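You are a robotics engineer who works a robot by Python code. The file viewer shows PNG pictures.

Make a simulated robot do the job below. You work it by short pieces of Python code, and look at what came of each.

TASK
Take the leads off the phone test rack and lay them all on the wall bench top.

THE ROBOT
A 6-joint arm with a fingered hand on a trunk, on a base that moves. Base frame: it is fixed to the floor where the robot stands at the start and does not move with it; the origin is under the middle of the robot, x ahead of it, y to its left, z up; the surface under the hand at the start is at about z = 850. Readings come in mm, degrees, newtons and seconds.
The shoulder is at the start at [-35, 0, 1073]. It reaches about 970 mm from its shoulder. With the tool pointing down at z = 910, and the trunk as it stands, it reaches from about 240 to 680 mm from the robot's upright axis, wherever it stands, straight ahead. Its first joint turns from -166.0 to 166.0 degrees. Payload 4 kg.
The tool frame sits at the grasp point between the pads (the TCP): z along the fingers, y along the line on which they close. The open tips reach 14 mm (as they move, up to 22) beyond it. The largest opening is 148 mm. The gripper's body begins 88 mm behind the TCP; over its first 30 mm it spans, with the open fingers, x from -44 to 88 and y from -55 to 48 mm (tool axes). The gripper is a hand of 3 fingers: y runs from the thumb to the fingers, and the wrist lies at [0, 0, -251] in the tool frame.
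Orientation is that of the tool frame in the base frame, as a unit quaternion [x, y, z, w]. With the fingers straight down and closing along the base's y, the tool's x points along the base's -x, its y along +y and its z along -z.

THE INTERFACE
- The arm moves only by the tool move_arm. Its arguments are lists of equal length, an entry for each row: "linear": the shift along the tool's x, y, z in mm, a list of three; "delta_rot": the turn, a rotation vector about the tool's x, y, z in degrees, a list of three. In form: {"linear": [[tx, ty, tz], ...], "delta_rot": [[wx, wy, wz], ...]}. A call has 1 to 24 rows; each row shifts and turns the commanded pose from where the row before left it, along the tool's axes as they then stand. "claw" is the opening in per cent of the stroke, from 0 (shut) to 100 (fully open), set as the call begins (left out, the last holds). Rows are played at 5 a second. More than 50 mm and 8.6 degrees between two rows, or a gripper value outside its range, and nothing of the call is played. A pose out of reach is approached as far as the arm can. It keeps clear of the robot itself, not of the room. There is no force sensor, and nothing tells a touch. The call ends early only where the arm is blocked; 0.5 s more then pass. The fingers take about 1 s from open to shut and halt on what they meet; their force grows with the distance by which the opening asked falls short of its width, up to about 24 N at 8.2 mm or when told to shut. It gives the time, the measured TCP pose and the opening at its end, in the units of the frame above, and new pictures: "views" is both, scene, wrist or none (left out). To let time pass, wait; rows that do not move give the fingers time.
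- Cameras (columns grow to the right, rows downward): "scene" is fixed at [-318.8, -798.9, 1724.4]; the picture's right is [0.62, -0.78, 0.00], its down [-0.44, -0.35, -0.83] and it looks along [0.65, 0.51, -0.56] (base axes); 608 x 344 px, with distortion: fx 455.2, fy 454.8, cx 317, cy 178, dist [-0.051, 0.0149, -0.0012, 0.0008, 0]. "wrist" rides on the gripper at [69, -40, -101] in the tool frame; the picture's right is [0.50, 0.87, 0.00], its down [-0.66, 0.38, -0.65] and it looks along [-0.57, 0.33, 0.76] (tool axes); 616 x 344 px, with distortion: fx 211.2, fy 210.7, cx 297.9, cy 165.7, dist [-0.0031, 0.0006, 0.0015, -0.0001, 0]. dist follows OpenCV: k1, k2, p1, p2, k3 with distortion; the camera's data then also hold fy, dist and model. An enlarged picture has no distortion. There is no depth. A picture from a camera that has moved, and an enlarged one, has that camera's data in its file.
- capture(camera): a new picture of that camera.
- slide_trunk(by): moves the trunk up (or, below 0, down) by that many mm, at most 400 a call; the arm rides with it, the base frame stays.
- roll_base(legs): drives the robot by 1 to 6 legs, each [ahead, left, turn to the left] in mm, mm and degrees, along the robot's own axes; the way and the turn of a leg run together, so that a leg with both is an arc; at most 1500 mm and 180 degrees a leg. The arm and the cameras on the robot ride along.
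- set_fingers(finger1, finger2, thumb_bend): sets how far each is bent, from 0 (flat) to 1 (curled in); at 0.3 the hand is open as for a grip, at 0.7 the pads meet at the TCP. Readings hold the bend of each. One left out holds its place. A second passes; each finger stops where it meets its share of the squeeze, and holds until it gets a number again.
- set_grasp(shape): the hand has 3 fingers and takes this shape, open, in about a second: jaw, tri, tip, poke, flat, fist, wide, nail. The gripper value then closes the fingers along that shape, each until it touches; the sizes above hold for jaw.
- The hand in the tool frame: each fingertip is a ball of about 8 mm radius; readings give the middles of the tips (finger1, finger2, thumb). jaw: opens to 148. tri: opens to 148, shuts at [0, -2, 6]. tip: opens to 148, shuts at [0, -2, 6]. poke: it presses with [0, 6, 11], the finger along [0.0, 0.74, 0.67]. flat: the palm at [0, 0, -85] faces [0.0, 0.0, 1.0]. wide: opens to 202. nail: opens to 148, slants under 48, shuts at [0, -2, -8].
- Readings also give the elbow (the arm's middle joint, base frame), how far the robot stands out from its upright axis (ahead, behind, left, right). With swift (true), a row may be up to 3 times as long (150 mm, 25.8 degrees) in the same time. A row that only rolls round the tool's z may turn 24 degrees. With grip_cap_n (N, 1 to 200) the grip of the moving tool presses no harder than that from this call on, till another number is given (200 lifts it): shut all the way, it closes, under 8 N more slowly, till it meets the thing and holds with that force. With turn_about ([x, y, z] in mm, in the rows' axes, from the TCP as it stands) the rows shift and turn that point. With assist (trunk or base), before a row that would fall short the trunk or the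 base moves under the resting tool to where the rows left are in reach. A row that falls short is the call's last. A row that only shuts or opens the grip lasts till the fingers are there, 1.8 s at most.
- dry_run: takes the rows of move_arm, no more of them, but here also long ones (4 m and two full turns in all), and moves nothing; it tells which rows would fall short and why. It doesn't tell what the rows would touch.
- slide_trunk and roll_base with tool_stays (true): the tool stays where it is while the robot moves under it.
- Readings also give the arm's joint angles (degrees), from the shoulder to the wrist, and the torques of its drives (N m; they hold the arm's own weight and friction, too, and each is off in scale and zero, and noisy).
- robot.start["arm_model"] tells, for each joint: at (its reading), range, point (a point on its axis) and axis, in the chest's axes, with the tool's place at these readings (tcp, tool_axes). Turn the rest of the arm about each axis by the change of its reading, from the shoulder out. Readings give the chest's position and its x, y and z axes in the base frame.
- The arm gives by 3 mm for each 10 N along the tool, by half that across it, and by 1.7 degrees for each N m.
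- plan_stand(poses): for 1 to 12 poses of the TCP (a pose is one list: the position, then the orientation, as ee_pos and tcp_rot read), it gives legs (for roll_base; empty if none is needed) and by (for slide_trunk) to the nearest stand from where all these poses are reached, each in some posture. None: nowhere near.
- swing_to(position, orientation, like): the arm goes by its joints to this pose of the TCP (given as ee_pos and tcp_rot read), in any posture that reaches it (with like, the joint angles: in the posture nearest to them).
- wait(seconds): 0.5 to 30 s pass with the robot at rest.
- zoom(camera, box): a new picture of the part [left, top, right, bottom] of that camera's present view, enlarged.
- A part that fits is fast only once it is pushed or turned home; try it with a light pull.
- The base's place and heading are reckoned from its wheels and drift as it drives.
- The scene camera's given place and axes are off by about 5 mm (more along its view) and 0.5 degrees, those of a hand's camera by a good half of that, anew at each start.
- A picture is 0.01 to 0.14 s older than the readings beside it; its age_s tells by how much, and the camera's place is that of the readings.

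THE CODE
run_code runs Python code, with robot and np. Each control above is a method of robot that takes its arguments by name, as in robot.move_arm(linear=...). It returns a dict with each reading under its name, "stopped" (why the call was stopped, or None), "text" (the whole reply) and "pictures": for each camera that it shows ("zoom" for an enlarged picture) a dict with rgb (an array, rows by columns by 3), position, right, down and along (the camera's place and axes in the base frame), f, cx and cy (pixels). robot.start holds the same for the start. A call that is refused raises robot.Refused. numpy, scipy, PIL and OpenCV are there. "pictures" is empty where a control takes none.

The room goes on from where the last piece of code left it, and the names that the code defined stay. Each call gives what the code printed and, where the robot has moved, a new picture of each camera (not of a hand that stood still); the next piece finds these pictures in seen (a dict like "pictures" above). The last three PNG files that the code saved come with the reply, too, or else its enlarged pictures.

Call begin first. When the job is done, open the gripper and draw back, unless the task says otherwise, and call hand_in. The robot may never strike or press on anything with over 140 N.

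Request:
begin()

```text
The code runs in /workdir/runs/start0.
time: 0.0
ee_pos: [415.8, 18.3, 1132.4]
tcp_rot: [-0.001, 1.0, 0.0, 0.0]
finger_gap: 147.8
shape: jaw
bend: [0.3, 0.3, 0.3]
fingertips: [[71.0, 41.4, 6.4], [-70.8, 41.3, 5.7], [0.2, -82.0, 6.1]]
joint angles: [-2.7, 1.0, 0.0, 94.0, -0.5, 75.3, -87.2]
joint torques: [-0.48, -13.16, -0.46, -7.48, -0.04, 0.05, -0.04]
elbow: [73.2, 3.2, 1434.5]
trunk travel left (down, up): [-225.0, 92.0]
robot x, y, heading: [-2.2, 0.5, -0.4]
stands out: [499.0, 302.0, 351.0, 260.0]
chest position: [-64.4, 0.6, 1078.3]
chest axes: [[0.9857, 0.0, -0.1686], [0.0, 1.0, 0.0], [0.1686, 0.0, 0.9857]]
at 0 s; pictures: scene, wrist
```

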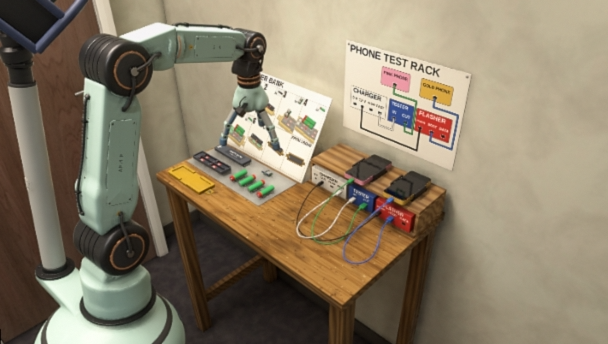

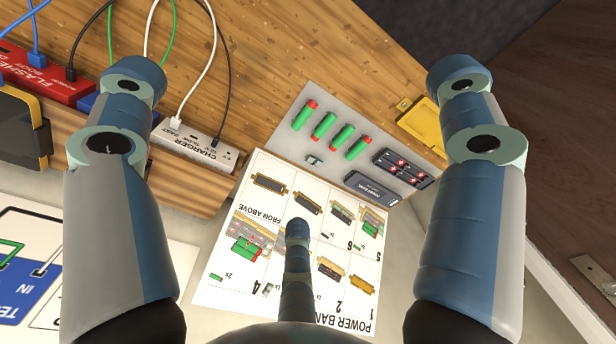

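```python
from PIL import Image
import cv2
print(robot.start.keys())
print(robot.start['arm_model'])
for k,v in robot.start['pictures'].items(): print(k,{a:b for a,b in v.items() if a!='rgb'})
z=robot.zoom(camera='scene',box=[280,140,460,290])
print(z['text'])
print({a:b for a,b in z['pictures']['zoom'].items() if a!='rgb'}, z['pictures']['zoom']['rgb'].shape)
z2=robot.zoom(camera='scene',box=[330,30,490,180])
z3=robot.zoom(camera='wrist',box=[0,0,260,200])
```

```text
dict_keys(['stopped', 'text', 'time', 'ee_pos', 'tcp_rot', 'finger_gap', 'shape', 'bend', 'fingertips', 'joint angles', 'joint torques', 'elbow', 'trunk travel left (down, up)', 'robot x, y, heading', 'stands out', 'chest position', 'chest axes', 'pictures', 'arm_model'])
{'at': [-2.7, 1.03, 0.0, 93.97, -0.47, 75.29, -87.23], 'range': [[-164.0, 164.0], [-84.0, 118.0], [0.0, 0.0], [2.0, 147.0], [-164.0, 164.0], [-115.0, 115.0], [-172.0, 172.0]], 'point': [[30.0, 0.0, -167.5], [30.0, 0.0, 0.0], [32.0, 0.1, 112.3], [74.7, 2.1, 373.7], [188.0, 7.4, 401.9], [421.9, 18.5, 381.4], [433.7, 18.5, 312.5]], 'axis': [[0.0, 0.0, -1.0], [-0.047, 0.9989, 0.0], [0.0, 0.0, 0.0], [-0.047, 0.9989, 0.0], [0.9951, 0.0469, -0.0871], [-0.0477, 0.9988, -0.0082], [0.169, 0.0, -0.9856]], 'slides': [False, False, False, False, False, False, False], 'tcp': [464.3, 18.5, 134.4], 'tool_axes': [[-0.9856, 0.0, -0.169], [0.0, 1.0, 0.0], [0.169, 0.0, -0.9856]]}
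scene {'position': array([-318.8, -798.9, 1724.4]), 'right': array([ 0.6209, -0.7839,  0.    ]), 'down': array([-0.4394, -0.348 , -0.8281]), 'along': array([ 0.6492,  0.5141, -0.5605]), 'f': 455.2, 'cx': 317.0, 'cy': 178.0, 'fy': 454.8, 'dist': array([-0.051 ,  0.0149, -0.0012,  0.0008,  0.    ]), 'model': 'radial', 'age_s': 0.086}
wrist {'position': array([ 347.7,  -20.1, 1233.4]), 'right': array([-0.4998,  0.8661, -0.0009]), 'down': array([0.6544, 0.3783, 0.6547]), 'along': array([ 0.5674,  0.3267, -0.7558]), 'f': 211.2, 'cx': 297.9, 'cy': 165.7, 'fy': 210.7, 'dist': array([-0.0031,  0.0006,  0.0015, -0.0001,  0.    ]), 'model': 'radial', 'age_s': 0.048}
2.29 times; it has an f, cx and cy of its own
{'position': array([-318.8, -798.9, 1724.4]), 'right': array([ 0.6209, -0.7839,  0.    ]), 'down': array([-0.4394, -0.348 , -0.8281]), 'along': array([ 0.6492,  0.5141, -0.5605]), 'f': 1040.5, 'cx': 181.7, 'cy': 87.1, 'age_s': 0.086} (346, 608, 3)
at 0 s; pictures: 002_zoom.png, 003_zoom.png, 004_zoom.png
```

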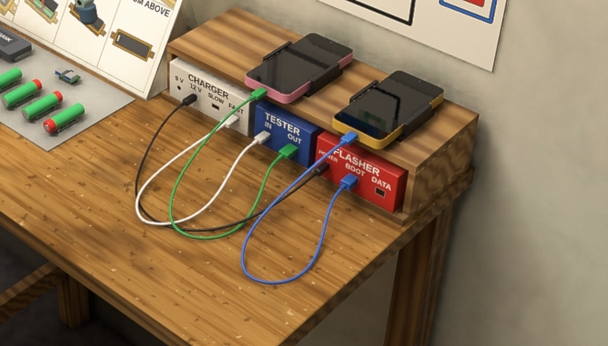

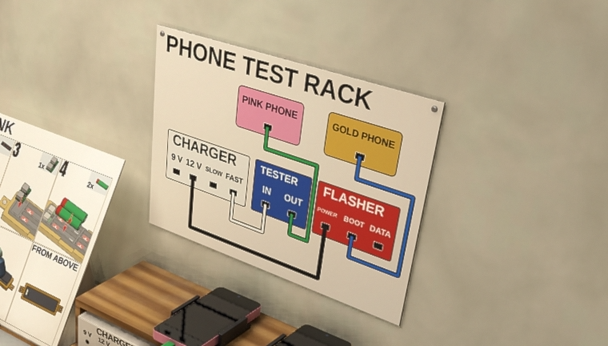

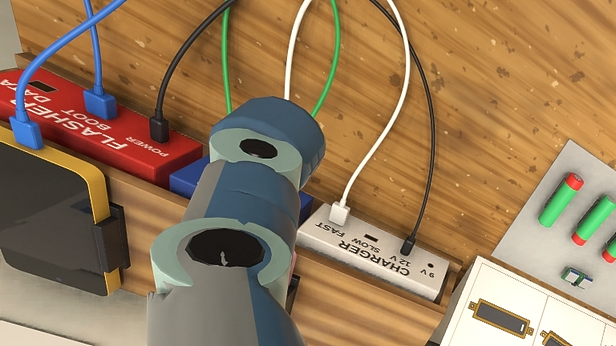

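```python
za=robot.zoom(camera='scene',box=[295,160,395,217])
zb=robot.zoom(camera='scene',box=[335,175,435,232])
zc=robot.zoom(camera='scene',box=[140,130,460,330])
for z in (za,zb,zc):
    print(z['text'],{a:b for a,b in z['pictures']['zoom'].items() if a in('f','cx','cy')})
```

```text
6.05 times; it has an f, cx and cy of its own {'f': 2753.8, 'cx': 134.2, 'cy': 109.0}
6.03 times; it has an f, cx and cy of its own {'f': 2745.4, 'cx': -107.8, 'cy': 18.1}
1.70 times; it has an f, cx and cy of its own {'f': 775.6, 'cx': 333.8, 'cy': 82.3}
at 0 s; pictures: 005_zoom.png, 006_zoom.png, 007_zoom.png
```

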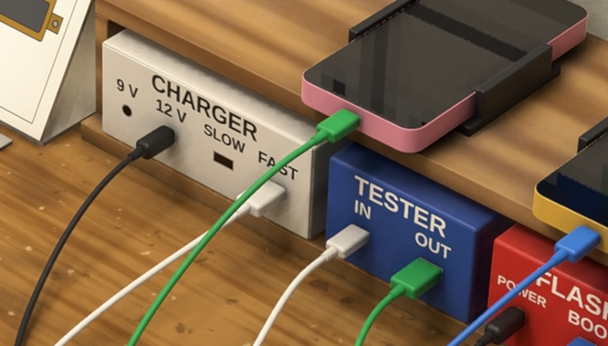

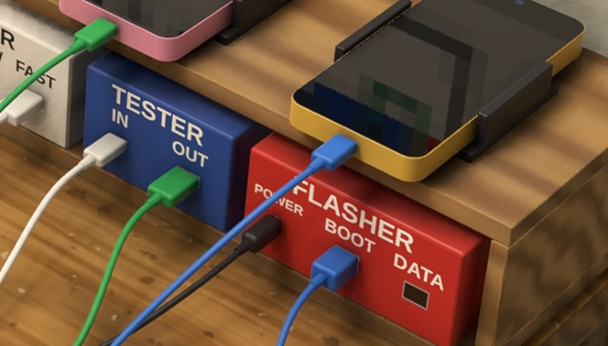

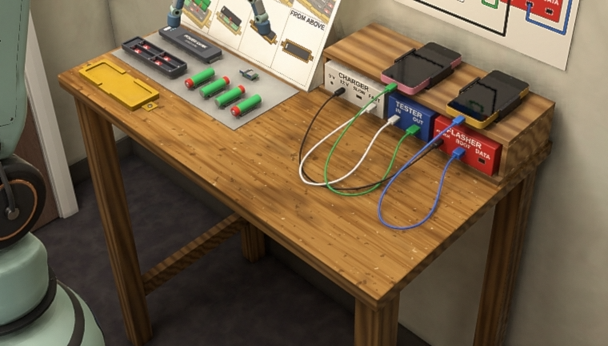

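```python
from scipy.spatial.transform import Rotation as Rot
np.set_printoptions(precision=1,suppress=True,linewidth=150)
def ray(c,u,v):
    fy=c.get('fy',c['f'])
    if 'dist' in c:
        K=np.array([[c['f'],0,c['cx']],[0,fy,c['cy']],[0,0,1]],float)
        x,y=cv2.undistortPoints(np.array([[[u,v]]],float),K,np.array(c['dist'],float))[0,0]
    else: x,y=(u-c['cx'])/c['f'],(v-c['cy'])/fy
    d=x*np.array(c['right'])+y*np.array(c['down'])+np.array(c['along'])
    return np.array(c['position'],float),d/np.linalg.norm(d)
def onz(c,u,v,z):
    o,d=ray(c,u,v); return o+d*(z-o[2])/d[2]
def onx(c,u,v,x):
    o,d=ray(c,u,v); return o+d*(x-o[0])/d[0]
def tri(*obs):
    A=np.zeros((3,3));b=np.zeros(3);rs=[ray(*o) for o in obs]
    for o,d in rs:
        M=np.eye(3)-np.outer(d,d);A+=M;b+=M@o
    p=np.linalg.solve(A,b)
    return p,np.array([np.linalg.norm(np.cross(p-o,d)) for o,d in rs])
def proj(c,p):
    q=np.array(p,float)-c['position']
    x,y,z=q@c['right'],q@c['down'],q@c['along']
    x/=z;y/=z
    if 'dist' in c:
        k1,k2,p1,p2,k3=c['dist'];r2=x*x+y*y;s=1+k1*r2+k2*r2*r2+k3*r2**3
        x,y=x*s+2*p1*x*y+p2*(r2+2*x*x),y*s+p1*(r2+2*y*y)+2*p2*x*y
    return np.array([c['cx']+c['f']*x,c['cy']+c.get('fy',c['f'])*y])
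A_=za['pictures']['zoom'];B_=zb['pictures']['zoom'];C_=zc['pictures']['zoom'];W_=z3['pictures']['zoom']
print('black12',tri((A_,157,141),(W_,408,246)))
print('white fast',tri((A_,264,197),(W_,340,213)))
print('black power',tri((B_,262,232),(W_,159,129)))
print('blue boot',tri((B_,335,266),(W_,100,102)))
print('blue phone',tri((B_,334,151),(W_,26,132)))
print('9V',tri((A_,127,111),(W_,431,265)))
print('slow',tri((A_,223,161),(W_,371,238)))
print('data',tri((B_,415,294),(W_,42,87)))
for uv in [(58,76),(378,303),(553,152),(236,130),(299,89),(168,93)]: print(uv,onz(C_,*uv,850))
```

```text
black12 (array([651. , -45. , 870.1]), array([2.1, 2.1]))
white fast (array([ 642.4, -123.3,  872.8]), array([1.9, 1.9]))
black power (array([ 626.2, -283.1,  879.2]), array([0.2, 0.2]))
blue boot (array([ 623.8, -325.6,  880.4]), array([0.1, 0.1]))
blue phone (array([ 623.7, -318.9,  948.3]), array([1.2, 1.2]))
9V (array([667.1, -11.6, 867.5]), array([1.8, 1.8]))
slow (array([658.2, -85.6, 871.9]), array([0.6, 0.6]))
data (array([ 632. , -366. ,  880.2]), array([1.5, 1.5]))
(58, 76) [363.3 457.5 850. ]
(378, 303) [ 295.8 -392.1  850. ]
(553, 152) [ 762.6 -439.1  850. ]
(236, 130) [459.   47.1 850. ]
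(299, 89) [632.5  42.6 850. ]
(168, 93) [461.5 236.  850. ]
at 0 s; pictures: none, as the robot has not moved
```

```python
def hold(claw=None,n=1,views=None,**k):
    a=dict(linear=[[0,0,0]]*n,delta_rot=[[0,0,0]]*n,**k)
    if claw is not None:a['claw']=claw
    if views:a['views']=views
    return robot.move_arm(**a)
ims=[]
for sh in ['jaw','tip','nail']:
    r=robot.set_grasp(shape=sh)
    print(sh,r['fingertips'],r['bend'],r['finger_gap'])
    for c in [50,30,20,10,0]:
        r=hold(c,2)
        print(' ',c,r['fingertips'],r['bend'],r['finger_gap'],r['time'])
        if c==10:
            z=robot.zoom(camera='scene',box=[205,60,305,170]); 
            w=robot.capture(camera='wrist')
            ims.append(np.hstack([z['pictures']['zoom']['rgb'][:344],w['pictures']['wrist']['rgb']]))
Image.fromarray(np.vstack(ims)).save('shapes.png')
```

```text
jaw [[71.0, 41.4, 6.4], [-70.8, 41.3, 5.7], [0.2, -82.0, 6.1]] [0.3, 0.3, 0.3] 147.8
  50 [[38.6, 21.4, 6.5], [-38.8, 22.6, 6.1], [0.0, -45.6, 6.1]] [0.5, 0.5, 0.5] 73.3 3.1
  30 [[24.9, 15.4, 6.3], [-25.1, 15.0, 6.3], [-0.2, -28.7, 6.3]] [0.59, 0.59, 0.59] 43.0 4.4
  20 [[19.0, 11.0, 5.8], [-18.8, 11.3, 6.4], [0.0, -23.1, 6.2]] [0.62, 0.62, 0.62] 29.4 5.7
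  10 [[12.1, 6.6, 5.0], [-12.5, 6.5, 4.3], [-0.4, -13.8, 5.0]] [0.68, 0.68, 0.66] 15.2 7.0
  0 [[4.7, 3.8, 6.4], [-5.2, 4.4, 5.4], [0.3, -4.9, 5.5]] [0.71, 0.71, 0.7] 0.0 8.3
tip [[66.4, 38.3, 7.9], [-66.4, 37.7, 7.9], [0.8, -75.9, 8.4]] [0.32, 0.32, 0.33] 138.4
  50 [[38.2, 22.4, 5.6], [-37.1, 22.2, 5.6], [-0.6, -45.5, 5.9]] [0.5, 0.5, 0.5] 73.1 11.6
  30 [[24.7, 13.9, 5.7], [-24.5, 13.6, 6.3], [-0.5, -29.8, 7.0]] [0.59, 0.59, 0.58] 44.0 12.9
  20 [[18.7, 11.0, 5.4], [-18.6, 11.3, 5.3], [0.1, -23.7, 5.9]] [0.63, 0.63, 0.61] 31.2 14.2
  10 [[12.6, 6.6, 6.3], [-13.0, 7.2, 5.4], [0.0, -15.7, 6.3]] [0.66, 0.66, 0.66] 13.7 15.9
  0 [[6.0, 3.0, 5.2], [-5.2, 4.1, 6.6], [-0.2, -5.1, 6.4]] [0.71, 0.71, 0.7] 0.3 17.2
nail [[66.9, 39.1, 8.1], [-67.1, 38.8, 7.9], [0.0, -76.2, 8.8]] [0.32, 0.32, 0.32] 139.2
  50 [[38.7, 22.2, 6.1], [-37.8, 21.9, 6.5], [-0.4, -44.9, 5.3]] [0.51, 0.51, 0.5] 72.7 20.4
  30 [[25.9, 15.1, -8.4], [-26.8, 14.6, -8.3], [-0.1, -31.1, -8.0]] [0.62, 0.62, 0.51] 46.2 21.6
  20 [[19.0, 10.8, -8.0], [-19.0, 11.1, -7.6], [-0.1, -22.7, -8.2]] [0.68, 0.68, 0.55] 28.8 22.8
  10 [[12.9, 8.1, -7.9], [-13.1, 7.8, -7.2], [0.2, -15.1, -7.8]] [0.71, 0.71, 0.59] 14.2 24.4
  0 [[5.8, 4.3, -8.2], [-5.2, 3.9, -7.9], [0.5, -4.8, -9.3]] [0.75, 0.75, 0.83] 0.1 25.6
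at 26 s; pictures: scene, wrist, shapes.png
```

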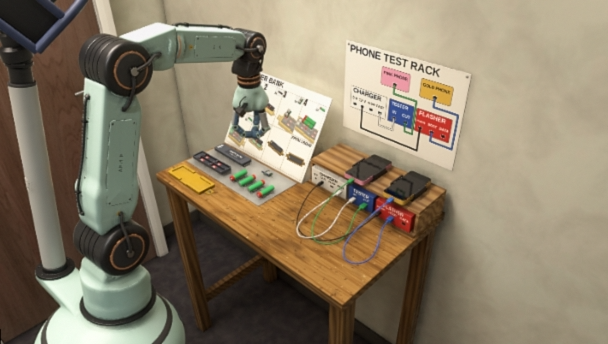

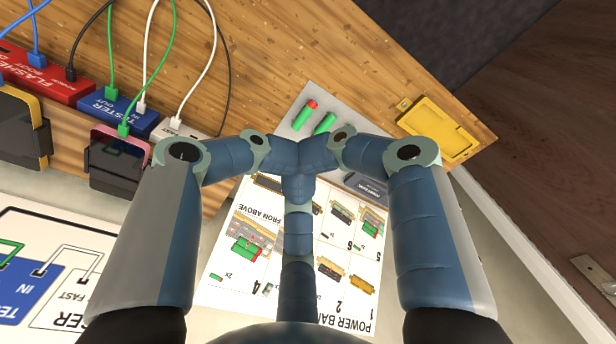

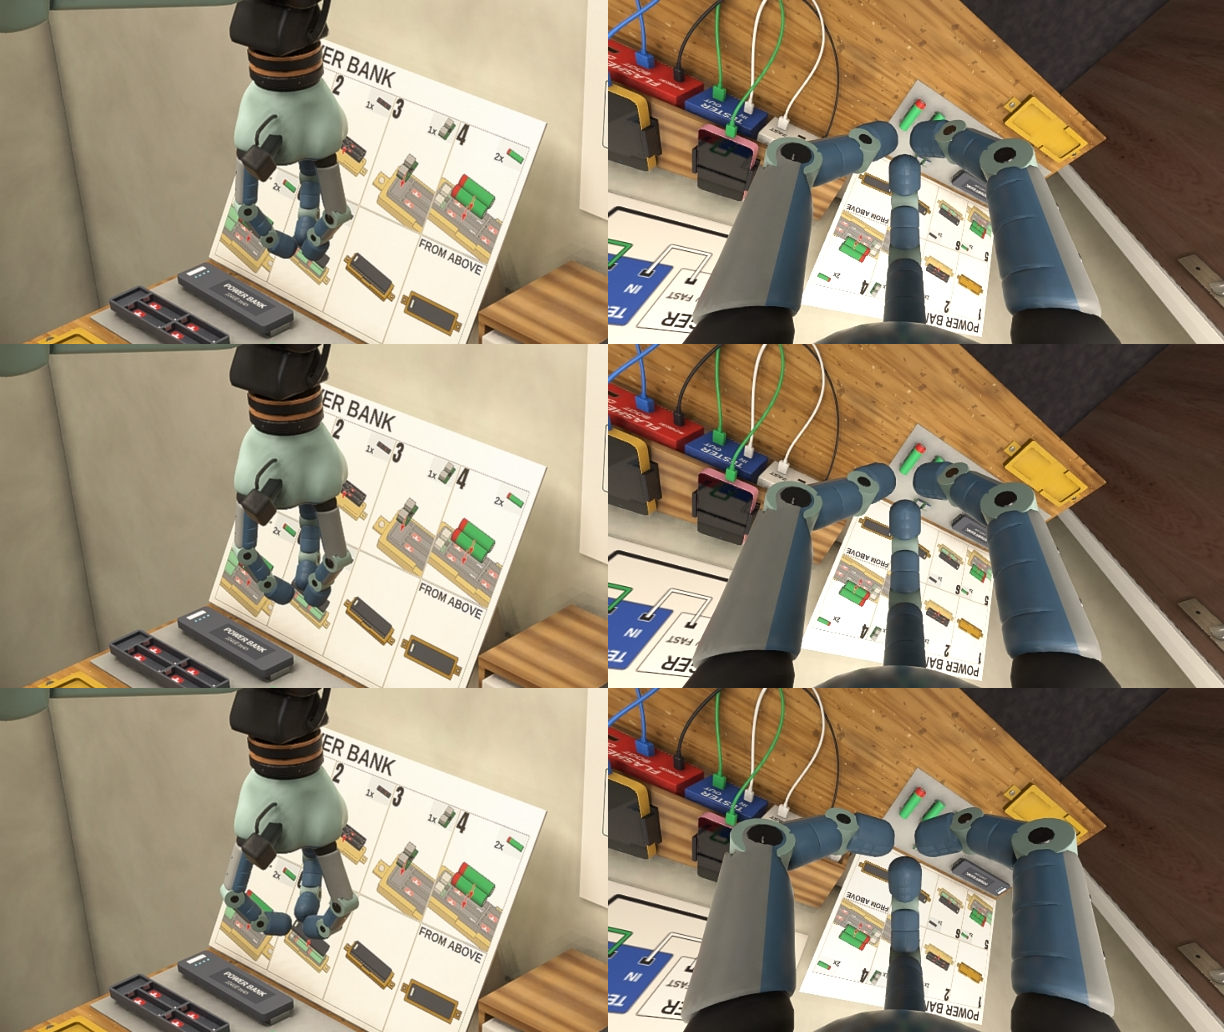

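```python
r=robot.set_grasp(shape='jaw')
ims=[]
def snap(box=[205,70,305,150]):
    z=robot.zoom(camera='scene',box=box); 
    w=robot.capture(camera='wrist')
    return np.hstack([z['pictures']['zoom']['rgb'][:344],w['pictures']['wrist']['rgb']])
for b in [(0.3,0.0,0.3),(0.3,0.15,0.3),(0.5,0.85,0.5),(0.5,1.0,0.5),(0.6,1.0,0.6),(0.66,1,0.66),(0.72,1,0.72),(0.8,1,0.8)]:
    r=robot.set_fingers(finger1=b[0],finger2=b[1],thumb_bend=b[2])
    print(b,r['fingertips'],r['bend'],r['finger_gap'],r['time'])
    if b in [(0.3,0.0,0.3),(0.6,1.0,0.6),(0.8,1,0.8)]: ims.append(snap())
Image.fromarray(np.vstack(ims)).save('shapes.png')
```

```text
(0.3, 0.0, 0.3) [[70.4, 40.9, 5.8], [-93.9, 54.8, -9.9], [0.1, -82.4, 6.5]] [0.3, 0.05, 0.19] 126.8 27.9
(0.3, 0.15, 0.3) [[70.4, 40.9, 5.8], [-90.5, 52.3, -7.1], [0.1, -82.4, 6.5]] [0.3, 0.09, 0.18] 127.4 28.8
(0.5, 0.85, 0.5) [[48.2, 28.0, 8.4], [-48.8, 28.3, 15.1], [0.0, -68.9, 10.0]] [0.44, 0.42, 0.34] 92.4 30.1
(0.5, 1.0, 0.5) [[39.3, 21.7, 5.2], [3.0, -1.9, -0.8], [-0.3, -44.9, 5.4]] [0.5, 0.75, 0.5] 63.4 31.4
(0.6, 1.0, 0.6) [[23.0, 14.0, 5.5], [18.2, -11.4, -26.3], [-0.4, -26.5, 5.4]] [0.6, 0.91, 0.61] 31.6 32.7
(0.66, 1, 0.66) [[12.7, 8.2, 5.6], [18.1, -10.3, -43.8], [0.1, -9.4, -0.8]] [0.66, 0.99, 0.67] 7.7 33.6
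(0.72, 1, 0.72) [[9.5, 5.6, 5.6], [17.4, -11.5, -46.4], [0.1, -2.8, -0.1]] [0.68, 1.0, 0.72] 0.1 34.5
(0.8, 1, 0.8) [[8.3, 9.4, 6.6], [17.4, -11.5, -46.4], [-0.4, 1.2, -1.0]] [0.69, 1.0, 0.75] 0.1 35.4
at 35 s; pictures: scene, wrist, shapes.png
```

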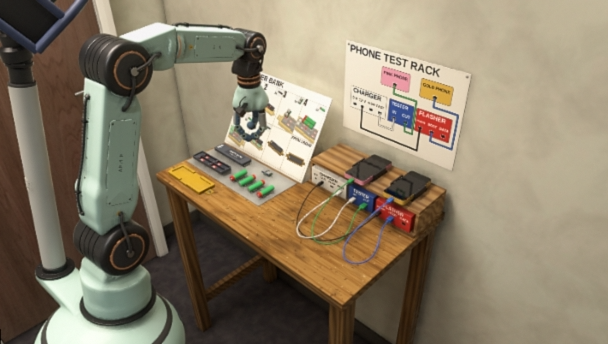

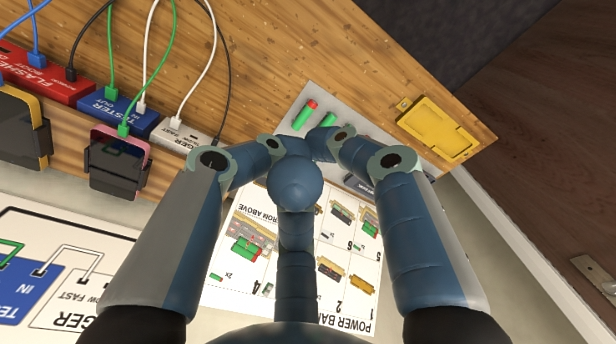

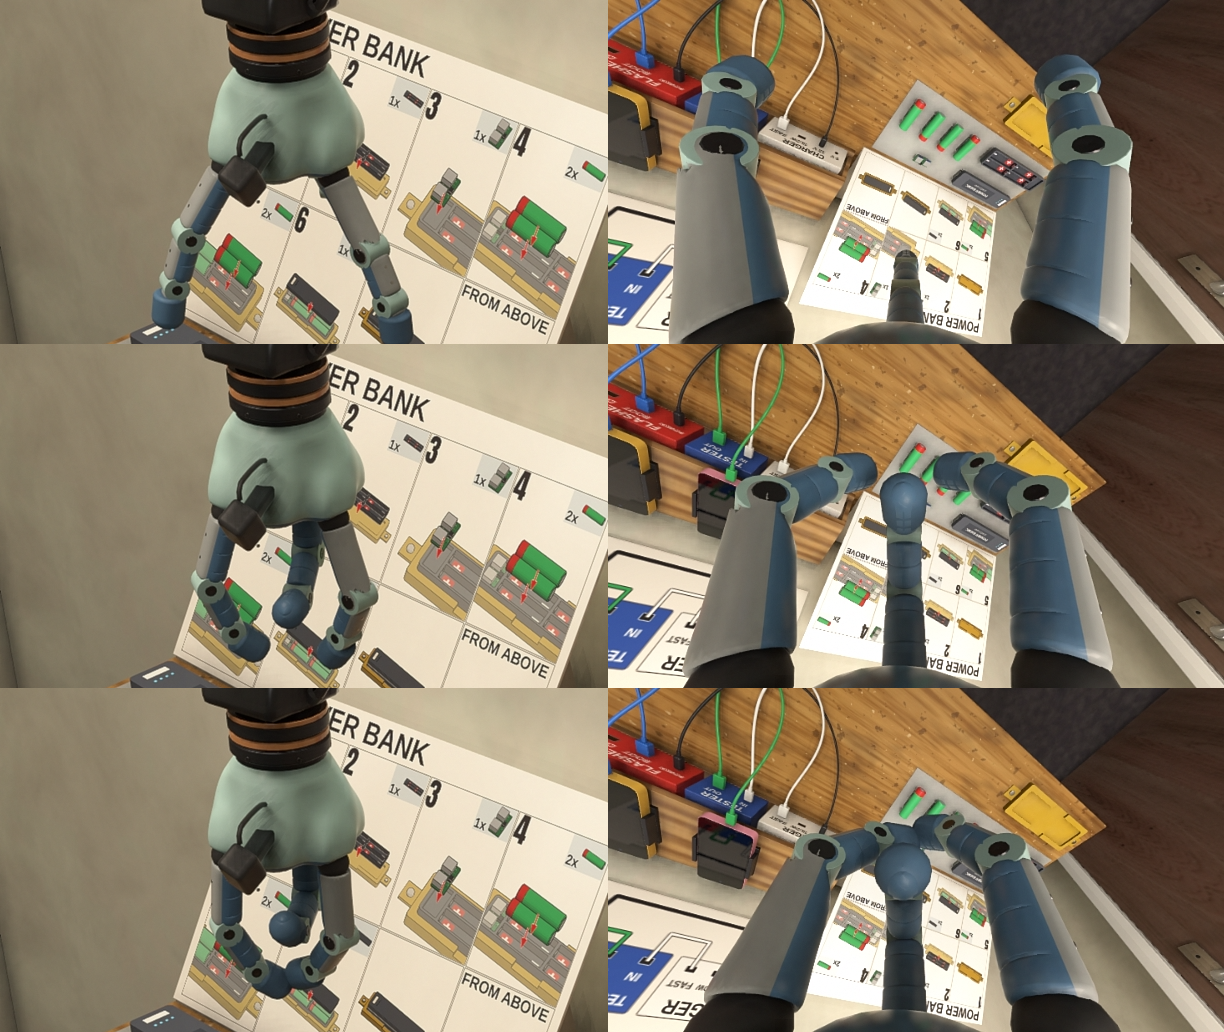

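```python
r=robot.set_grasp(shape='jaw'); r=hold(20,2)
from scipy.optimize import least_squares
M=robot.start['arm_model']
def fk(q,st):
    R=np.array(M['tool_axes']).T; p=np.array(M['tcp'],float)
    for i in range(6,-1,-1):
        ax=np.array(M['axis'][i],float)
        if np.linalg.norm(ax)<.1: continue
        Q=Rot.from_rotvec(ax/np.linalg.norm(ax)*np.radians(q[i]-M['at'][i])).as_matrix()
        c=np.array(M['point'][i]); p=c+Q@(p-c); R=Q@R
    C=np.array(st['chest axes']).T
    return np.array(st['chest position'])+C@p, C@R
print(fk(r['joint angles'],r),r['ee_pos'])
def ik(p,R,st,q0):
    def f(x):
        q=[x[0],x[1],0,*x[2:]];pp,RR=fk(q,st)
        return np.r_[pp-p,200*Rot.from_matrix(RR@R.T).as_rotvec()]
    s=least_squares(f,[q0[0],q0[1],*q0[3:]]);x=s.x
    return np.array([x[0],x[1],0,*x[2:]]),s.cost
YAW=np.radians(-5.3)
def ori(e,roll=0,yaw=None):
    y_=YAW if yaw is None else np.radians(yaw)
    a=np.array([np.cos(y_),np.sin(y_),0]);up=np.array([0,0,1.]);e=np.radians(e)
    z=a*np.cos(e)-up*np.sin(e);y=-(a*np.sin(e)+up*np.cos(e));x=np.cross(y,z)
    return np.c_[x,y,z]@Rot.from_euler('z',roll,degrees=True).as_matrix()
for roll in (0,-120,120):
  print('roll',roll,'finger1 dir',ori(35,roll)@np.array([.866,.5,0]))
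  for dy in (0,-200,-400):
    st=dict(r);st['chest position']=np.array(r['chest position'])+[0,dy,0]
    for p in ([624,-320,948],[624,-325,880],[651,-45,875],[450,-250,870]):
        q,c=ik(np.array(p),ori(35,roll),st,[10,30,0,90,0,-20,-177+roll])
        print(dy,p,q,round(c,2))
```

```text
(array([ 415.7,   19. , 1132.6]), array([[-1.,  0.,  0.],
       [ 0.,  1., -0.],
       [-0., -0., -1.]])) [415.8, 18.3, 1132.4]
roll 0 finger1 dir [-0.4 -0.8 -0.4]
0 [624, -320, 948] [  34.1   35.1    0.    94.3  -69.1  -28.3 -125.9] 0.0
0 [624, -325, 880] [  33.9   42.7    0.    93.2  -58.6  -31.  -137.9] 0.0
0 [651, -45, 875] [   3.2   35.5    0.   108.     3.1  -28.2 -181.1] 0.0
0 [450, -250, 870] [  39.    30.3    0.   131.   -41.6  -49.9 -165.4] 0.0
-200 [624, -320, 948] [  12.9   25.2    0.   112.   -19.1  -22.8 -164.7] 0.0
-200 [624, -325, 880] [  13.2   33.8    0.   111.3  -15.   -30.5 -169.6] 0.0
-200 [651, -45, 875] [ -19.7   38.6    0.   101.6   46.3  -31.2 -209.8] 0.0
-200 [450, -250, 870] [   6.3   25.1    0.   145.3   -1.7  -55.1 -178.7] 0.0
-400 [624, -320, 948] [ -12.5   25.1    0.   112.2   37.9  -25.9 -206.5] 0.0
-400 [624, -325, 880] [ -11.6   33.5    0.   112.    28.3  -32.4 -196.3] 0.0
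-400 [651, -45, 875] [ -37.7   50.7    0.    76.9   83.7  -37.9 -239.7] 0.0
-400 [450, -250, 870] [ -30.4   27.8    0.   137.6   40.7  -53.1 -189.5] 0.0
roll -120 finger1 dir [ 0.6 -0.1  0.8]
0 [624, -320, 948] [  34.1   35.     0.    94.3  -69.1  -28.3 -245.9] 0.0
0 [624, -325, 880] [  33.9   42.7    0.    93.2  -58.6  -31.  -257.9] 0.0
0 [651, -45, 875] [   3.2   35.5    0.   108.     3.2  -28.2 -301.1] 0.0
0 [450, -250, 870] [  39.    30.3    0.   131.   -41.6  -49.9 -285.4] 0.0
-200 [624, -320, 948] [  12.9   25.2    0.   112.   -19.1  -22.8 -284.8] 0.0
-200 [624, -325, 880] [  13.2   33.8    0.   111.3  -15.   -30.5 -289.6] 0.0
-200 [651, -45, 875] [ -19.7   38.6    0.   101.6   46.3  -31.2 -329.8] 0.0
-200 [450, -250, 870] [   6.3   25.1    0.   145.3   -1.7  -55.  -298.7] 0.0
-400 [624, -320, 948] [ -12.5   25.1    0.   112.2   38.   -25.9 -326.5] 0.0
-400 [624, -325, 880] [ -11.6   33.5    0.   111.9   28.3  -32.4 -316.3] 0.0
-400 [651, -45, 875] [ -37.7   50.7    0.    76.8   83.8  -37.9 -359.7] 0.0
-400 [450, -250, 870] [ -30.4   27.8    0.   137.6   40.7  -53.1 -309.5] 0.0
roll 120 finger1 dir [-0.2  0.9 -0.4]
0 [624, -320, 948] [ 34.1  35.    0.   94.3 -69.1 -28.3  -6. ] 0.0
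0 [624, -325, 880] [ 33.9  42.7   0.   93.2 -58.5 -31.  -17.9] 0.0
0 [651, -45, 875] [  3.1  35.5   0.  108.    3.2 -28.2 -61.1] 0.0
0 [450, -250, 870] [ 39.   30.3   0.  131.  -41.6 -49.9 -45.4] 0.0
-200 [624, -320, 948] [ 12.9  25.2   0.  112.1 -19.1 -22.8 -44.8] 0.0
-200 [624, -325, 880] [ 13.2  33.8   0.  111.4 -15.  -30.5 -49.6] 0.0
-200 [651, -45, 875] [-19.7  38.6   0.  101.6  46.3 -31.2 -89.8] 0.0
-200 [450, -250, 870] [  6.3  25.1   0.  145.3  -1.7 -55.1 -58.7] 0.0
-400 [624, -320, 948] [-12.5  25.1   0.  112.2  37.9 -25.9 -86.5] 0.0
-400 [624, -325, 880] [-11.6  33.5   0.  112.   28.3 -32.4 -76.3] 0.0
-400 [651, -45, 875] [ -37.7   50.7    0.    76.8   83.7  -37.9 -119.7] 0.0
-400 [450, -250, 870] [-30.4  27.8   0.  137.6  40.7 -53.1 -69.5] 0.0
at 39 s; pictures: scene, wrist
```

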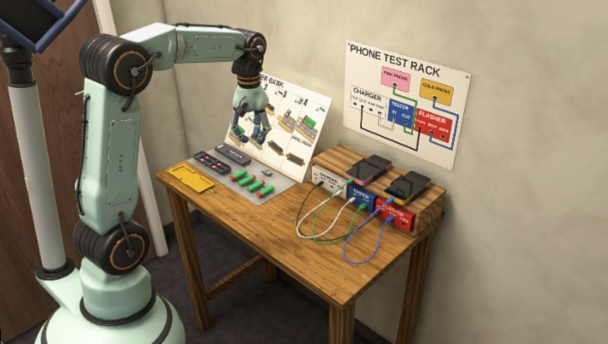

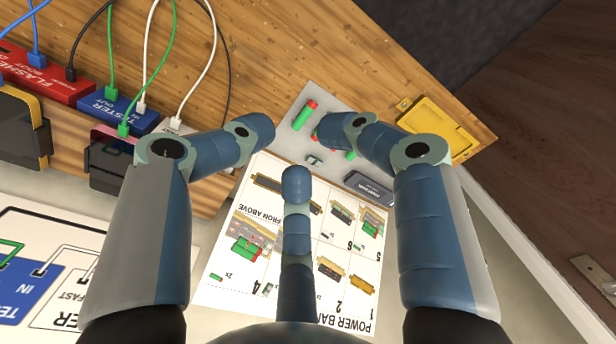

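```python
S={'r':r}
def pose(r=None):
    r=r or S['r']; return np.array(r['ee_pos'],float),Rot.from_quat(r['tcp_rot']).as_matrix()
def rows(p0,R0,p1,R1,step,astep):
    w=Rot.from_matrix(R0.T@R1).as_rotvec()
    n=int(max(1,np.ceil(np.linalg.norm(p1-p0)/step-1e-6),np.ceil(np.degrees(np.linalg.norm(w))/astep-1e-6)))
    L=[];D=[];R=R0.copy()
    for i in range(n):
        L.append([float(x) for x in R.T@(p1-p0)/n]);D.append([float(x) for x in np.degrees(w)/n]);R=R@Rot.from_rotvec(w/n).as_matrix()
    return L,D
def play(L,D,**k):
    for i in range(0,len(L),24):
        r=robot.move_arm(linear=L[i:i+24],delta_rot=D[i:i+24],**k);S['r']=r
        if r['stopped']: print('STOPPED',r['stopped'],r['text']);break
    return r
def goto(p,R=None,step=25,astep=6,fix=True,quiet=False,**k):
    p0,R0=pose();p=np.array(p,float);R=R0 if R is None else R
    r=play(*rows(p0,R0,p,R,step,astep),**k)
    if fix and not r['stopped']:
        p0,R0=pose()
        if np.linalg.norm(p0-p)>0.9 or np.degrees(Rot.from_matrix(R0.T@R).magnitude())>0.6:
            r=play(*rows(p0,R0,p,R,step,astep))
    if not quiet: show()
    return r
def show():
    r=S['r'];print('t',r['time'],'p',r['ee_pos'],'q',r['joint angles'],'gap',r['finger_gap'],'stop',r['stopped'])
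def grip(c,n=2,**k):
    r=hold(c,n,**k);S['r']=r;print('claw',c,'gap',r['finger_gap'],'tips',r['fingertips'],'p',r['ee_pos']);return r
def O(e,yaw=None): return ori(e,-120,yaw)
grip(100)
r=play([[0,0,0]]*8,[[0,0,155/8]]*8);show()
goto([450,-170,1090],O(80))
```

```text
claw 100 gap 147.5 tips [[72.1, 41.1, 5.8], [-70.8, 41.2, 6.3], [-0.5, -82.0, 6.3]] p [415.8, 18.3, 1132.4]
t 43.1 p [415.8, 18.4, 1132.6] q [-2.7, 1.0, 0.0, 93.9, -0.5, 75.3, 68.1] gap 147.5 stop None
t 45.6 p [448.5, -170.1, 1088.4] q [23.2, 6.1, 0.0, 96.0, 8.1, 59.5, 39.2] gap 147.5 stop None
at 46 s; pictures: scene, wrist
```

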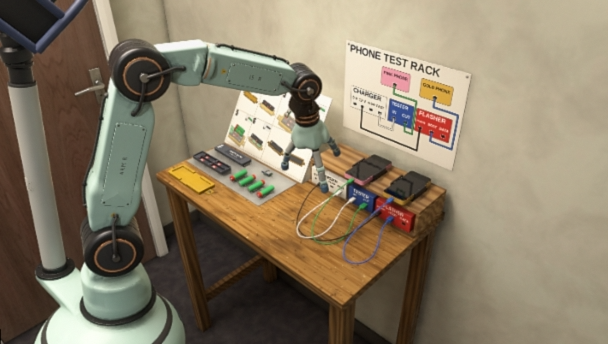

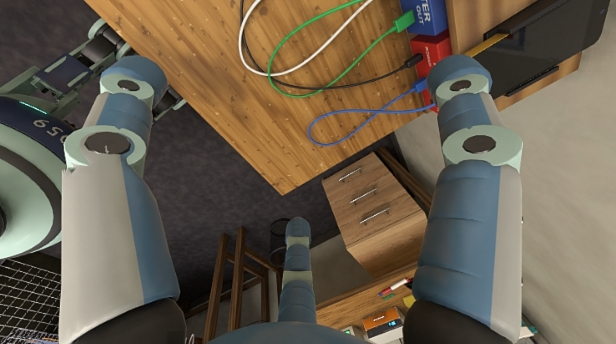

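```python
def wr(): return robot.capture(camera='wrist')['pictures']['wrist']
def upright(c):
    im=c['rgb']; ang=np.degrees(np.arctan2(c['right'][2],-c['down'][2]))
    return Image.fromarray(im).rotate(ang,expand=True,resample=Image.BICUBIC)
ims=[]
goto([400,-250,1200],O(30))
c=wr();ims.append(upright(c))
goto([300,-400,1250],O(10,-40))
c=wr();ims.append(upright(c))
goto([50,-550,1300],O(10,-95))
c=wr();ims.append(upright(c))
for i,m in enumerate(ims): m.resize((m.width*3//2,m.height*3//2)).save(f'room{i}.png')
```

```text
t 48.2 p [400.6, -249.7, 1200.3] q [53.1, -13.3, 0.0, 123.9, 81.6, 45.0, -38.5] gap 147.5 stop None
t 49.1 p [398.9, -252.8, 1201.9] q [53.6, -13.4, 0.0, 124.3, 82.3, 45.0, -38.6] gap 147.5 stop None
t 49.7 p [398.9, -252.8, 1201.9] q [53.6, -13.4, 0.0, 124.3, 82.3, 45.0, -38.6] gap 147.5 stop None
at 50 s; pictures: scene, wrist, room0.png, room1.png, room2.png
```

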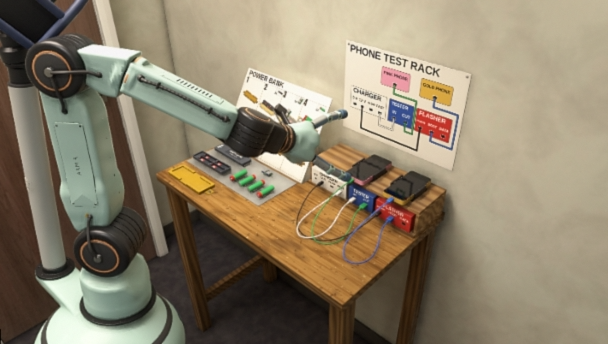

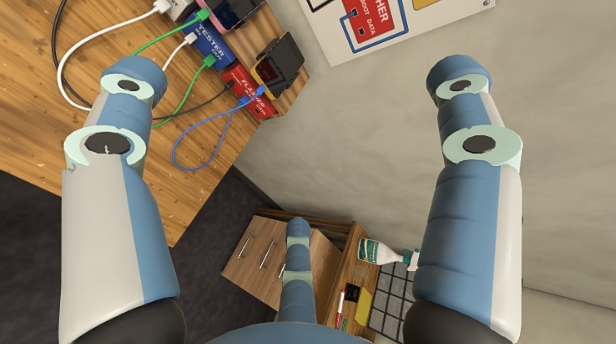

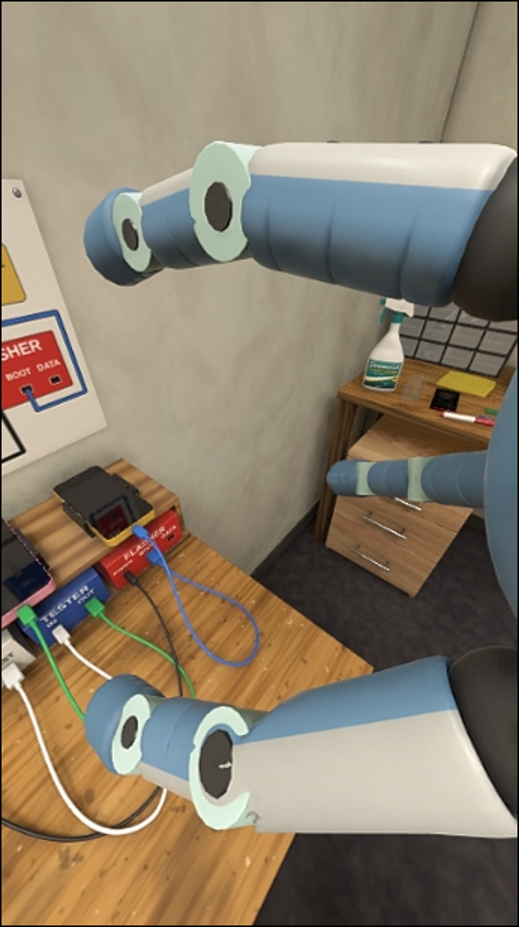

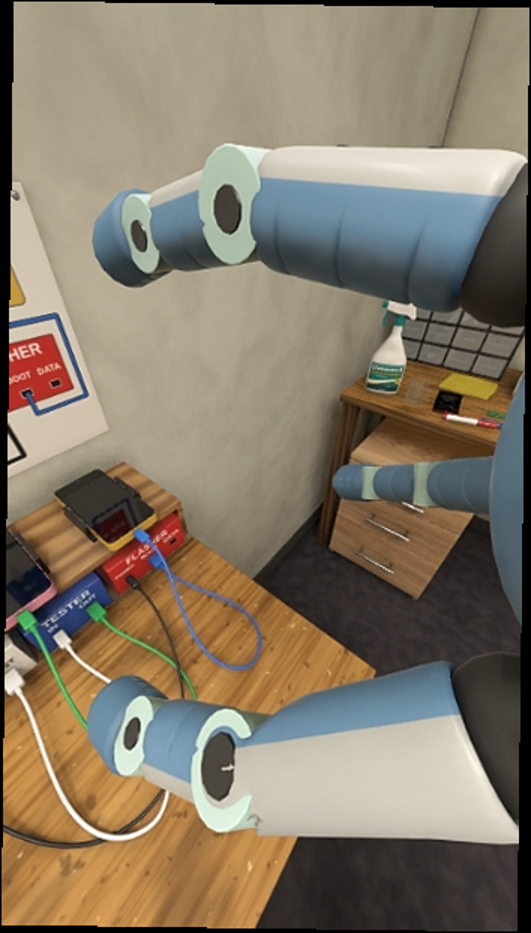

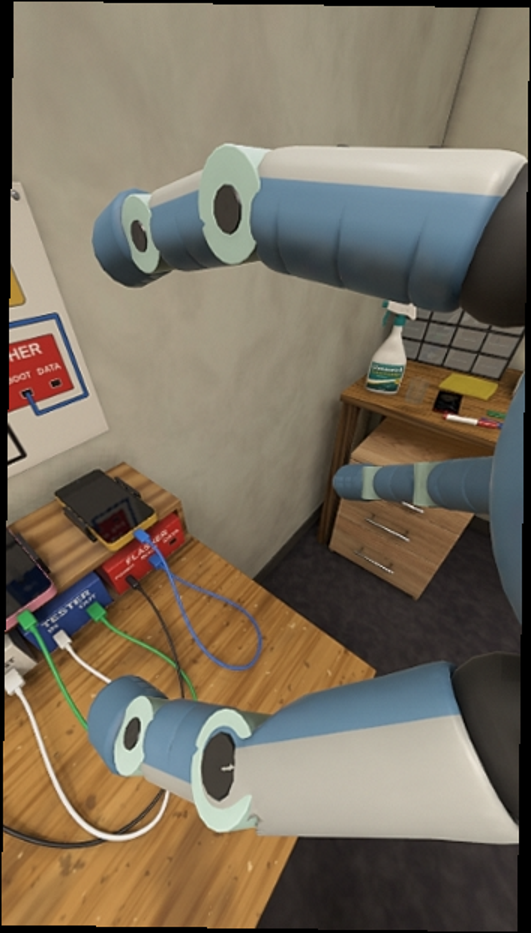

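```python
print(S['r']['text'])
print(S['r'].keys())
p0,R0=pose()
L,D=rows(p0,R0,np.array([300,-400,1250.]),O(10,-40),50,8)
print(robot.dry_run(linear=L,delta_rot=D)['text'])
```

```text
time: 49.7
ee_pos: [398.9, -252.8, 1201.9]
tcp_rot: [0.845, 0.178, 0.48, 0.154]
finger_gap: 147.5
shape: jaw
bend: [0.3, 0.3, 0.3]
fingertips: [[72.1, 41.1, 5.8], [-70.8, 41.2, 6.3], [-0.5, -82.0, 6.3]]
joint angles: [53.6, -13.4, 0.0, 124.3, 82.3, 45.0, -38.6]
joint torques: [0.74, -6.93, -0.47, -7.53, 0.69, 0.19, -0.03]
elbow: [3.3, 40.2, 1443.0]
out of reach, approached as far as the arm can: row 1 (row 1: the arm would meet the robot's body; short by 24.0 mm and 5.0 degrees)
joints allow a turn about the tool's z of: [210.0, -130.0]
trunk travel left (down, up): [-225.0, 92.0]
robot x, y, heading: [-2.2, 0.5, -0.4]
stands out: [454.0, 302.0, 351.0, 335.0]
chest position: [-64.4, 0.6, 1078.3]
chest axes: [[0.9857, 0.0, -0.1686], [0.0, 1.0, 0.0], [0.1686, 0.0, 0.9857]]
dict_keys(['stopped', 'text', 'time', 'ee_pos', 'tcp_rot', 'finger_gap', 'shape', 'bend', 'fingertips', 'joint angles', 'joint torques', 'elbow', 'out of reach, approached as far as the arm can', "joints allow a turn about the tool's z of", 'trunk travel left (down, up)', 'robot x, y, heading', 'stands out', 'chest position', 'chest axes', 'pictures'])
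would fall short: row 1, 2, 3 (row 1: the arm would meet the robot's body; short by 37.0 mm and 8.0 degrees; the last pose is in reach with the trunk moved by 50.0 mm; with assist the robot looks for a place from which the rows are in reach)
fingertips at the last pose, as now bent (base frame): [[314.0, -414.0, 1332.0], [252.0, -455.0, 1211.0], [343.0, -346.0, 1211.0]]
at 50 s; pictures: scene, wrist
```

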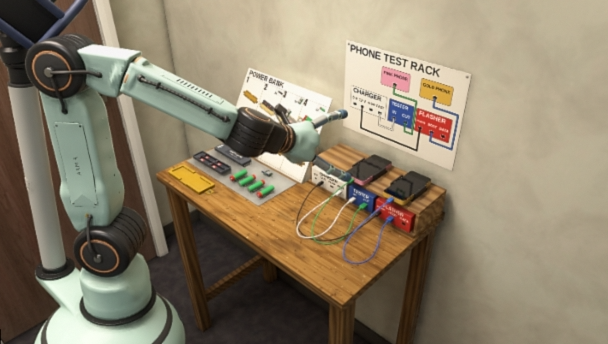

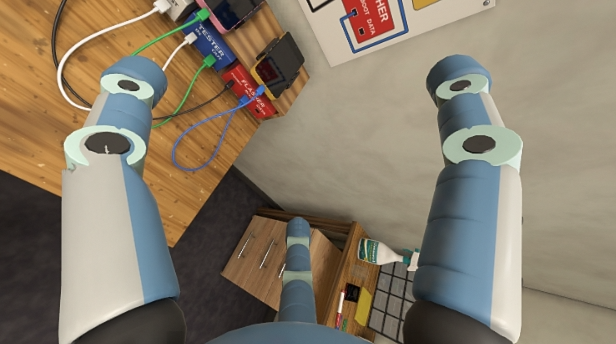

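```python
def short(r): return any(k.startswith('out of reach') for k in r)
def play(L,D,**k):
    for i in range(0,len(L),24):
        r=robot.move_arm(linear=L[i:i+24],delta_rot=D[i:i+24],**k);S['r']=r
        if r['stopped'] or short(r):
            raise RuntimeError('STOPPED '+r['text'])
    return r
V=[]
def view():
    robot.wait(seconds=0.5)
    r=robot.capture(camera='wrist');c=r['pictures']['wrist'];V.append(c);return c
poses=[([480,-200,1100],O(60)),([520,-150,1040],O(65)),([520,-60,1030],O(70)),([520,-250,1030],O(75)),
 ([500,-200,1020],ori(85,-60)),([500,-120,1020],ori(85,-170)),([500,-200,1020],ori(90,-220)),([480,-220,1000],ori(80,-170))]
for p,R in poses:
    goto(p,R);view()
Image.fromarray(np.vstack([np.hstack([V[i]['rgb'],V[i+1]['rgb']]) for i in range(0,8,2)])).save('survey.png')
```

```text
t 52.0 p [480.0, -199.0, 1101.0] q [28.7, 1.8, 0.0, 105.3, 25.2, 38.6, 22.2] gap 147.5 stop None
t 54.3 p [519.2, -149.8, 1037.2] q [18.8, 9.5, 0.0, 102.9, 14.7, 34.7, 37.0] gap 147.5 stop None
t 56.6 p [519.2, -58.9, 1031.4] q [6.9, 9.4, 0.0, 102.3, 2.8, 39.1, 56.6] gap 147.5 stop None
t 59.8 p [522.7, -249.3, 1031.1] q [28.3, 20.8, 0.0, 84.9, 12.7, 52.1, 31.1] gap 147.5 stop None
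t 63.2 p [499.1, -200.3, 1021.4] q [22.9, 20.8, 0.0, 84.6, 6.2, 60.9, 100.1] gap 147.5 stop None
t 68.4 p [500.4, -118.5, 1020.2] q [13.7, 17.1, 0.0, 90.2, 3.1, 58.4, 0.6] gap 147.5 stop None
t 71.7 p [498.3, -200.5, 1019.4] q [22.0, 23.8, 0.0, 79.4, 3.9, 67.7, -58.0] gap 147.5 stop None
t 74.9 p [481.4, -219.4, 1000.5] q [26.2, 18.0, 0.0, 93.6, 9.7, 50.7, -16.0] gap 147.5 stop None
at 75 s; pictures: scene, wrist, survey.png
```

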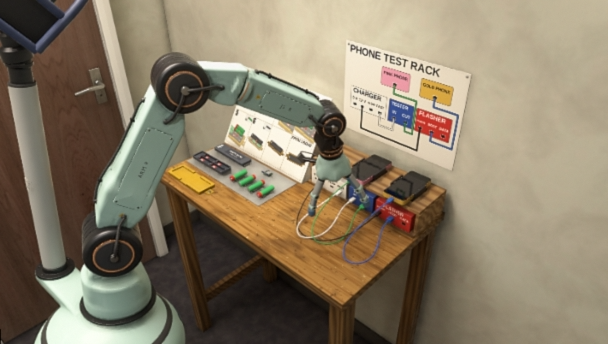

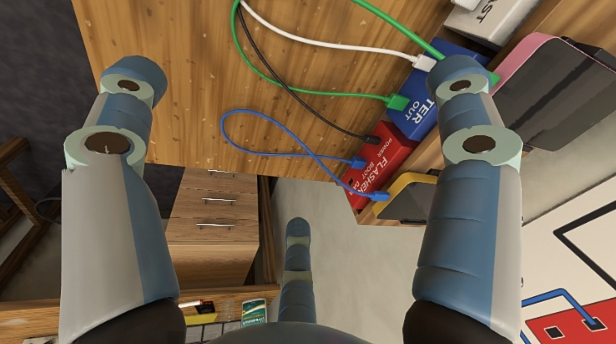

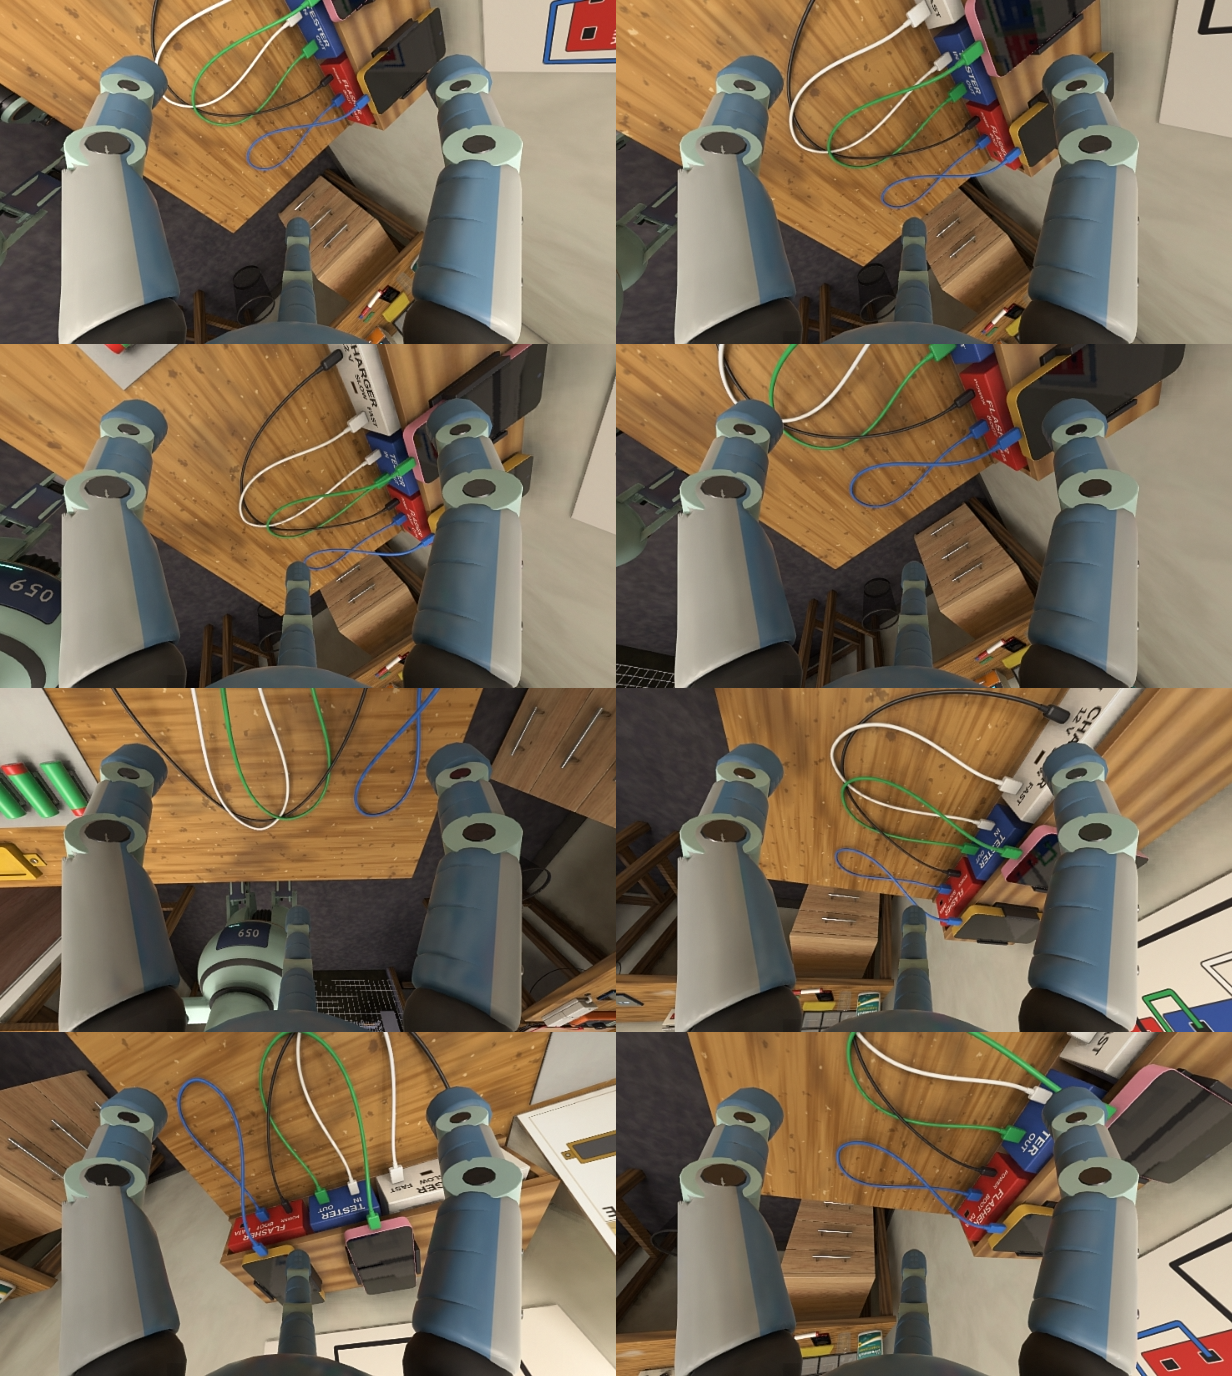

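```python
P=[];Rr=[]
for i in range(8):
    play([[0,0,-10],[0,0,10]],[[0,0,0]]*2);p,R=pose();P.append(p);Rr.append(R)
P=np.array(P);print(P,P.std(0))
print(np.round([np.degrees(Rot.from_matrix(Rr[0].T@R).as_rotvec())*10 for R in Rr]))
# top-down rectification of each view on z=850
def topdown(c,z=850,x0=280,x1=720,y0=-450,y1=80,s=2):
    X,Y=np.meshgrid(np.arange(x1,x0,-1/s),np.arange(y1,y0,-1/s),indexing='ij')
    q=np.stack([X,Y,np.full_like(X,z)],-1)-c['position']
    zz=q@c['along'];x=q@c['right']/zz;y=q@c['down']/zz
    if 'dist' in c:
        k1,k2,p1,p2,k3=c['dist'];r2=x*x+y*y;sc=1+k1*r2+k2*r2*r2
        x,y=x*sc+2*p1*x*y+p2*(r2+2*x*x),y*sc+p1*(r2+2*y*y)+2*p2*x*y
    u=(c['cx']+c['f']*x).astype('f4');v=(c['cy']+c.get('fy',c['f'])*y).astype('f4');u[zz<0]=-1
    return cv2.remap(c['rgb'],u,v,cv2.INTER_CUBIC),u,v
T=[topdown(c,s=1)[0] for c in V]
Image.fromarray(np.vstack([np.hstack(T[:3]),np.hstack(T[3:6]),np.hstack([T[6],T[7],topdown(robot.start['pictures']['scene'],s=1)[0]])])).save('td.png')
```

```text
[[ 481.3 -220.3 1001.8]
 [ 481.3 -219.9 1002.3]
 [ 481.8 -220.3 1002.6]
 [ 481.5 -219.2 1001.2]
 [ 481.  -221.  1000.8]
 [ 480.7 -220.3 1000.3]
 [ 480.6 -220.2 1000.1]
 [ 481.4 -220.1  998.7]] [0.4 0.5 1.2]
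[[ 0.  0.  0.]
 [ 0.  0.  0.]
 [-0. -0.  2.]
 [-0. -0.  2.]
 [ 0.  0.  0.]
 [ 0.  0.  0.]
 [ 0.  0.  0.]
 [ 0.  0.  0.]]
at 82 s; pictures: scene, wrist, td.png
```

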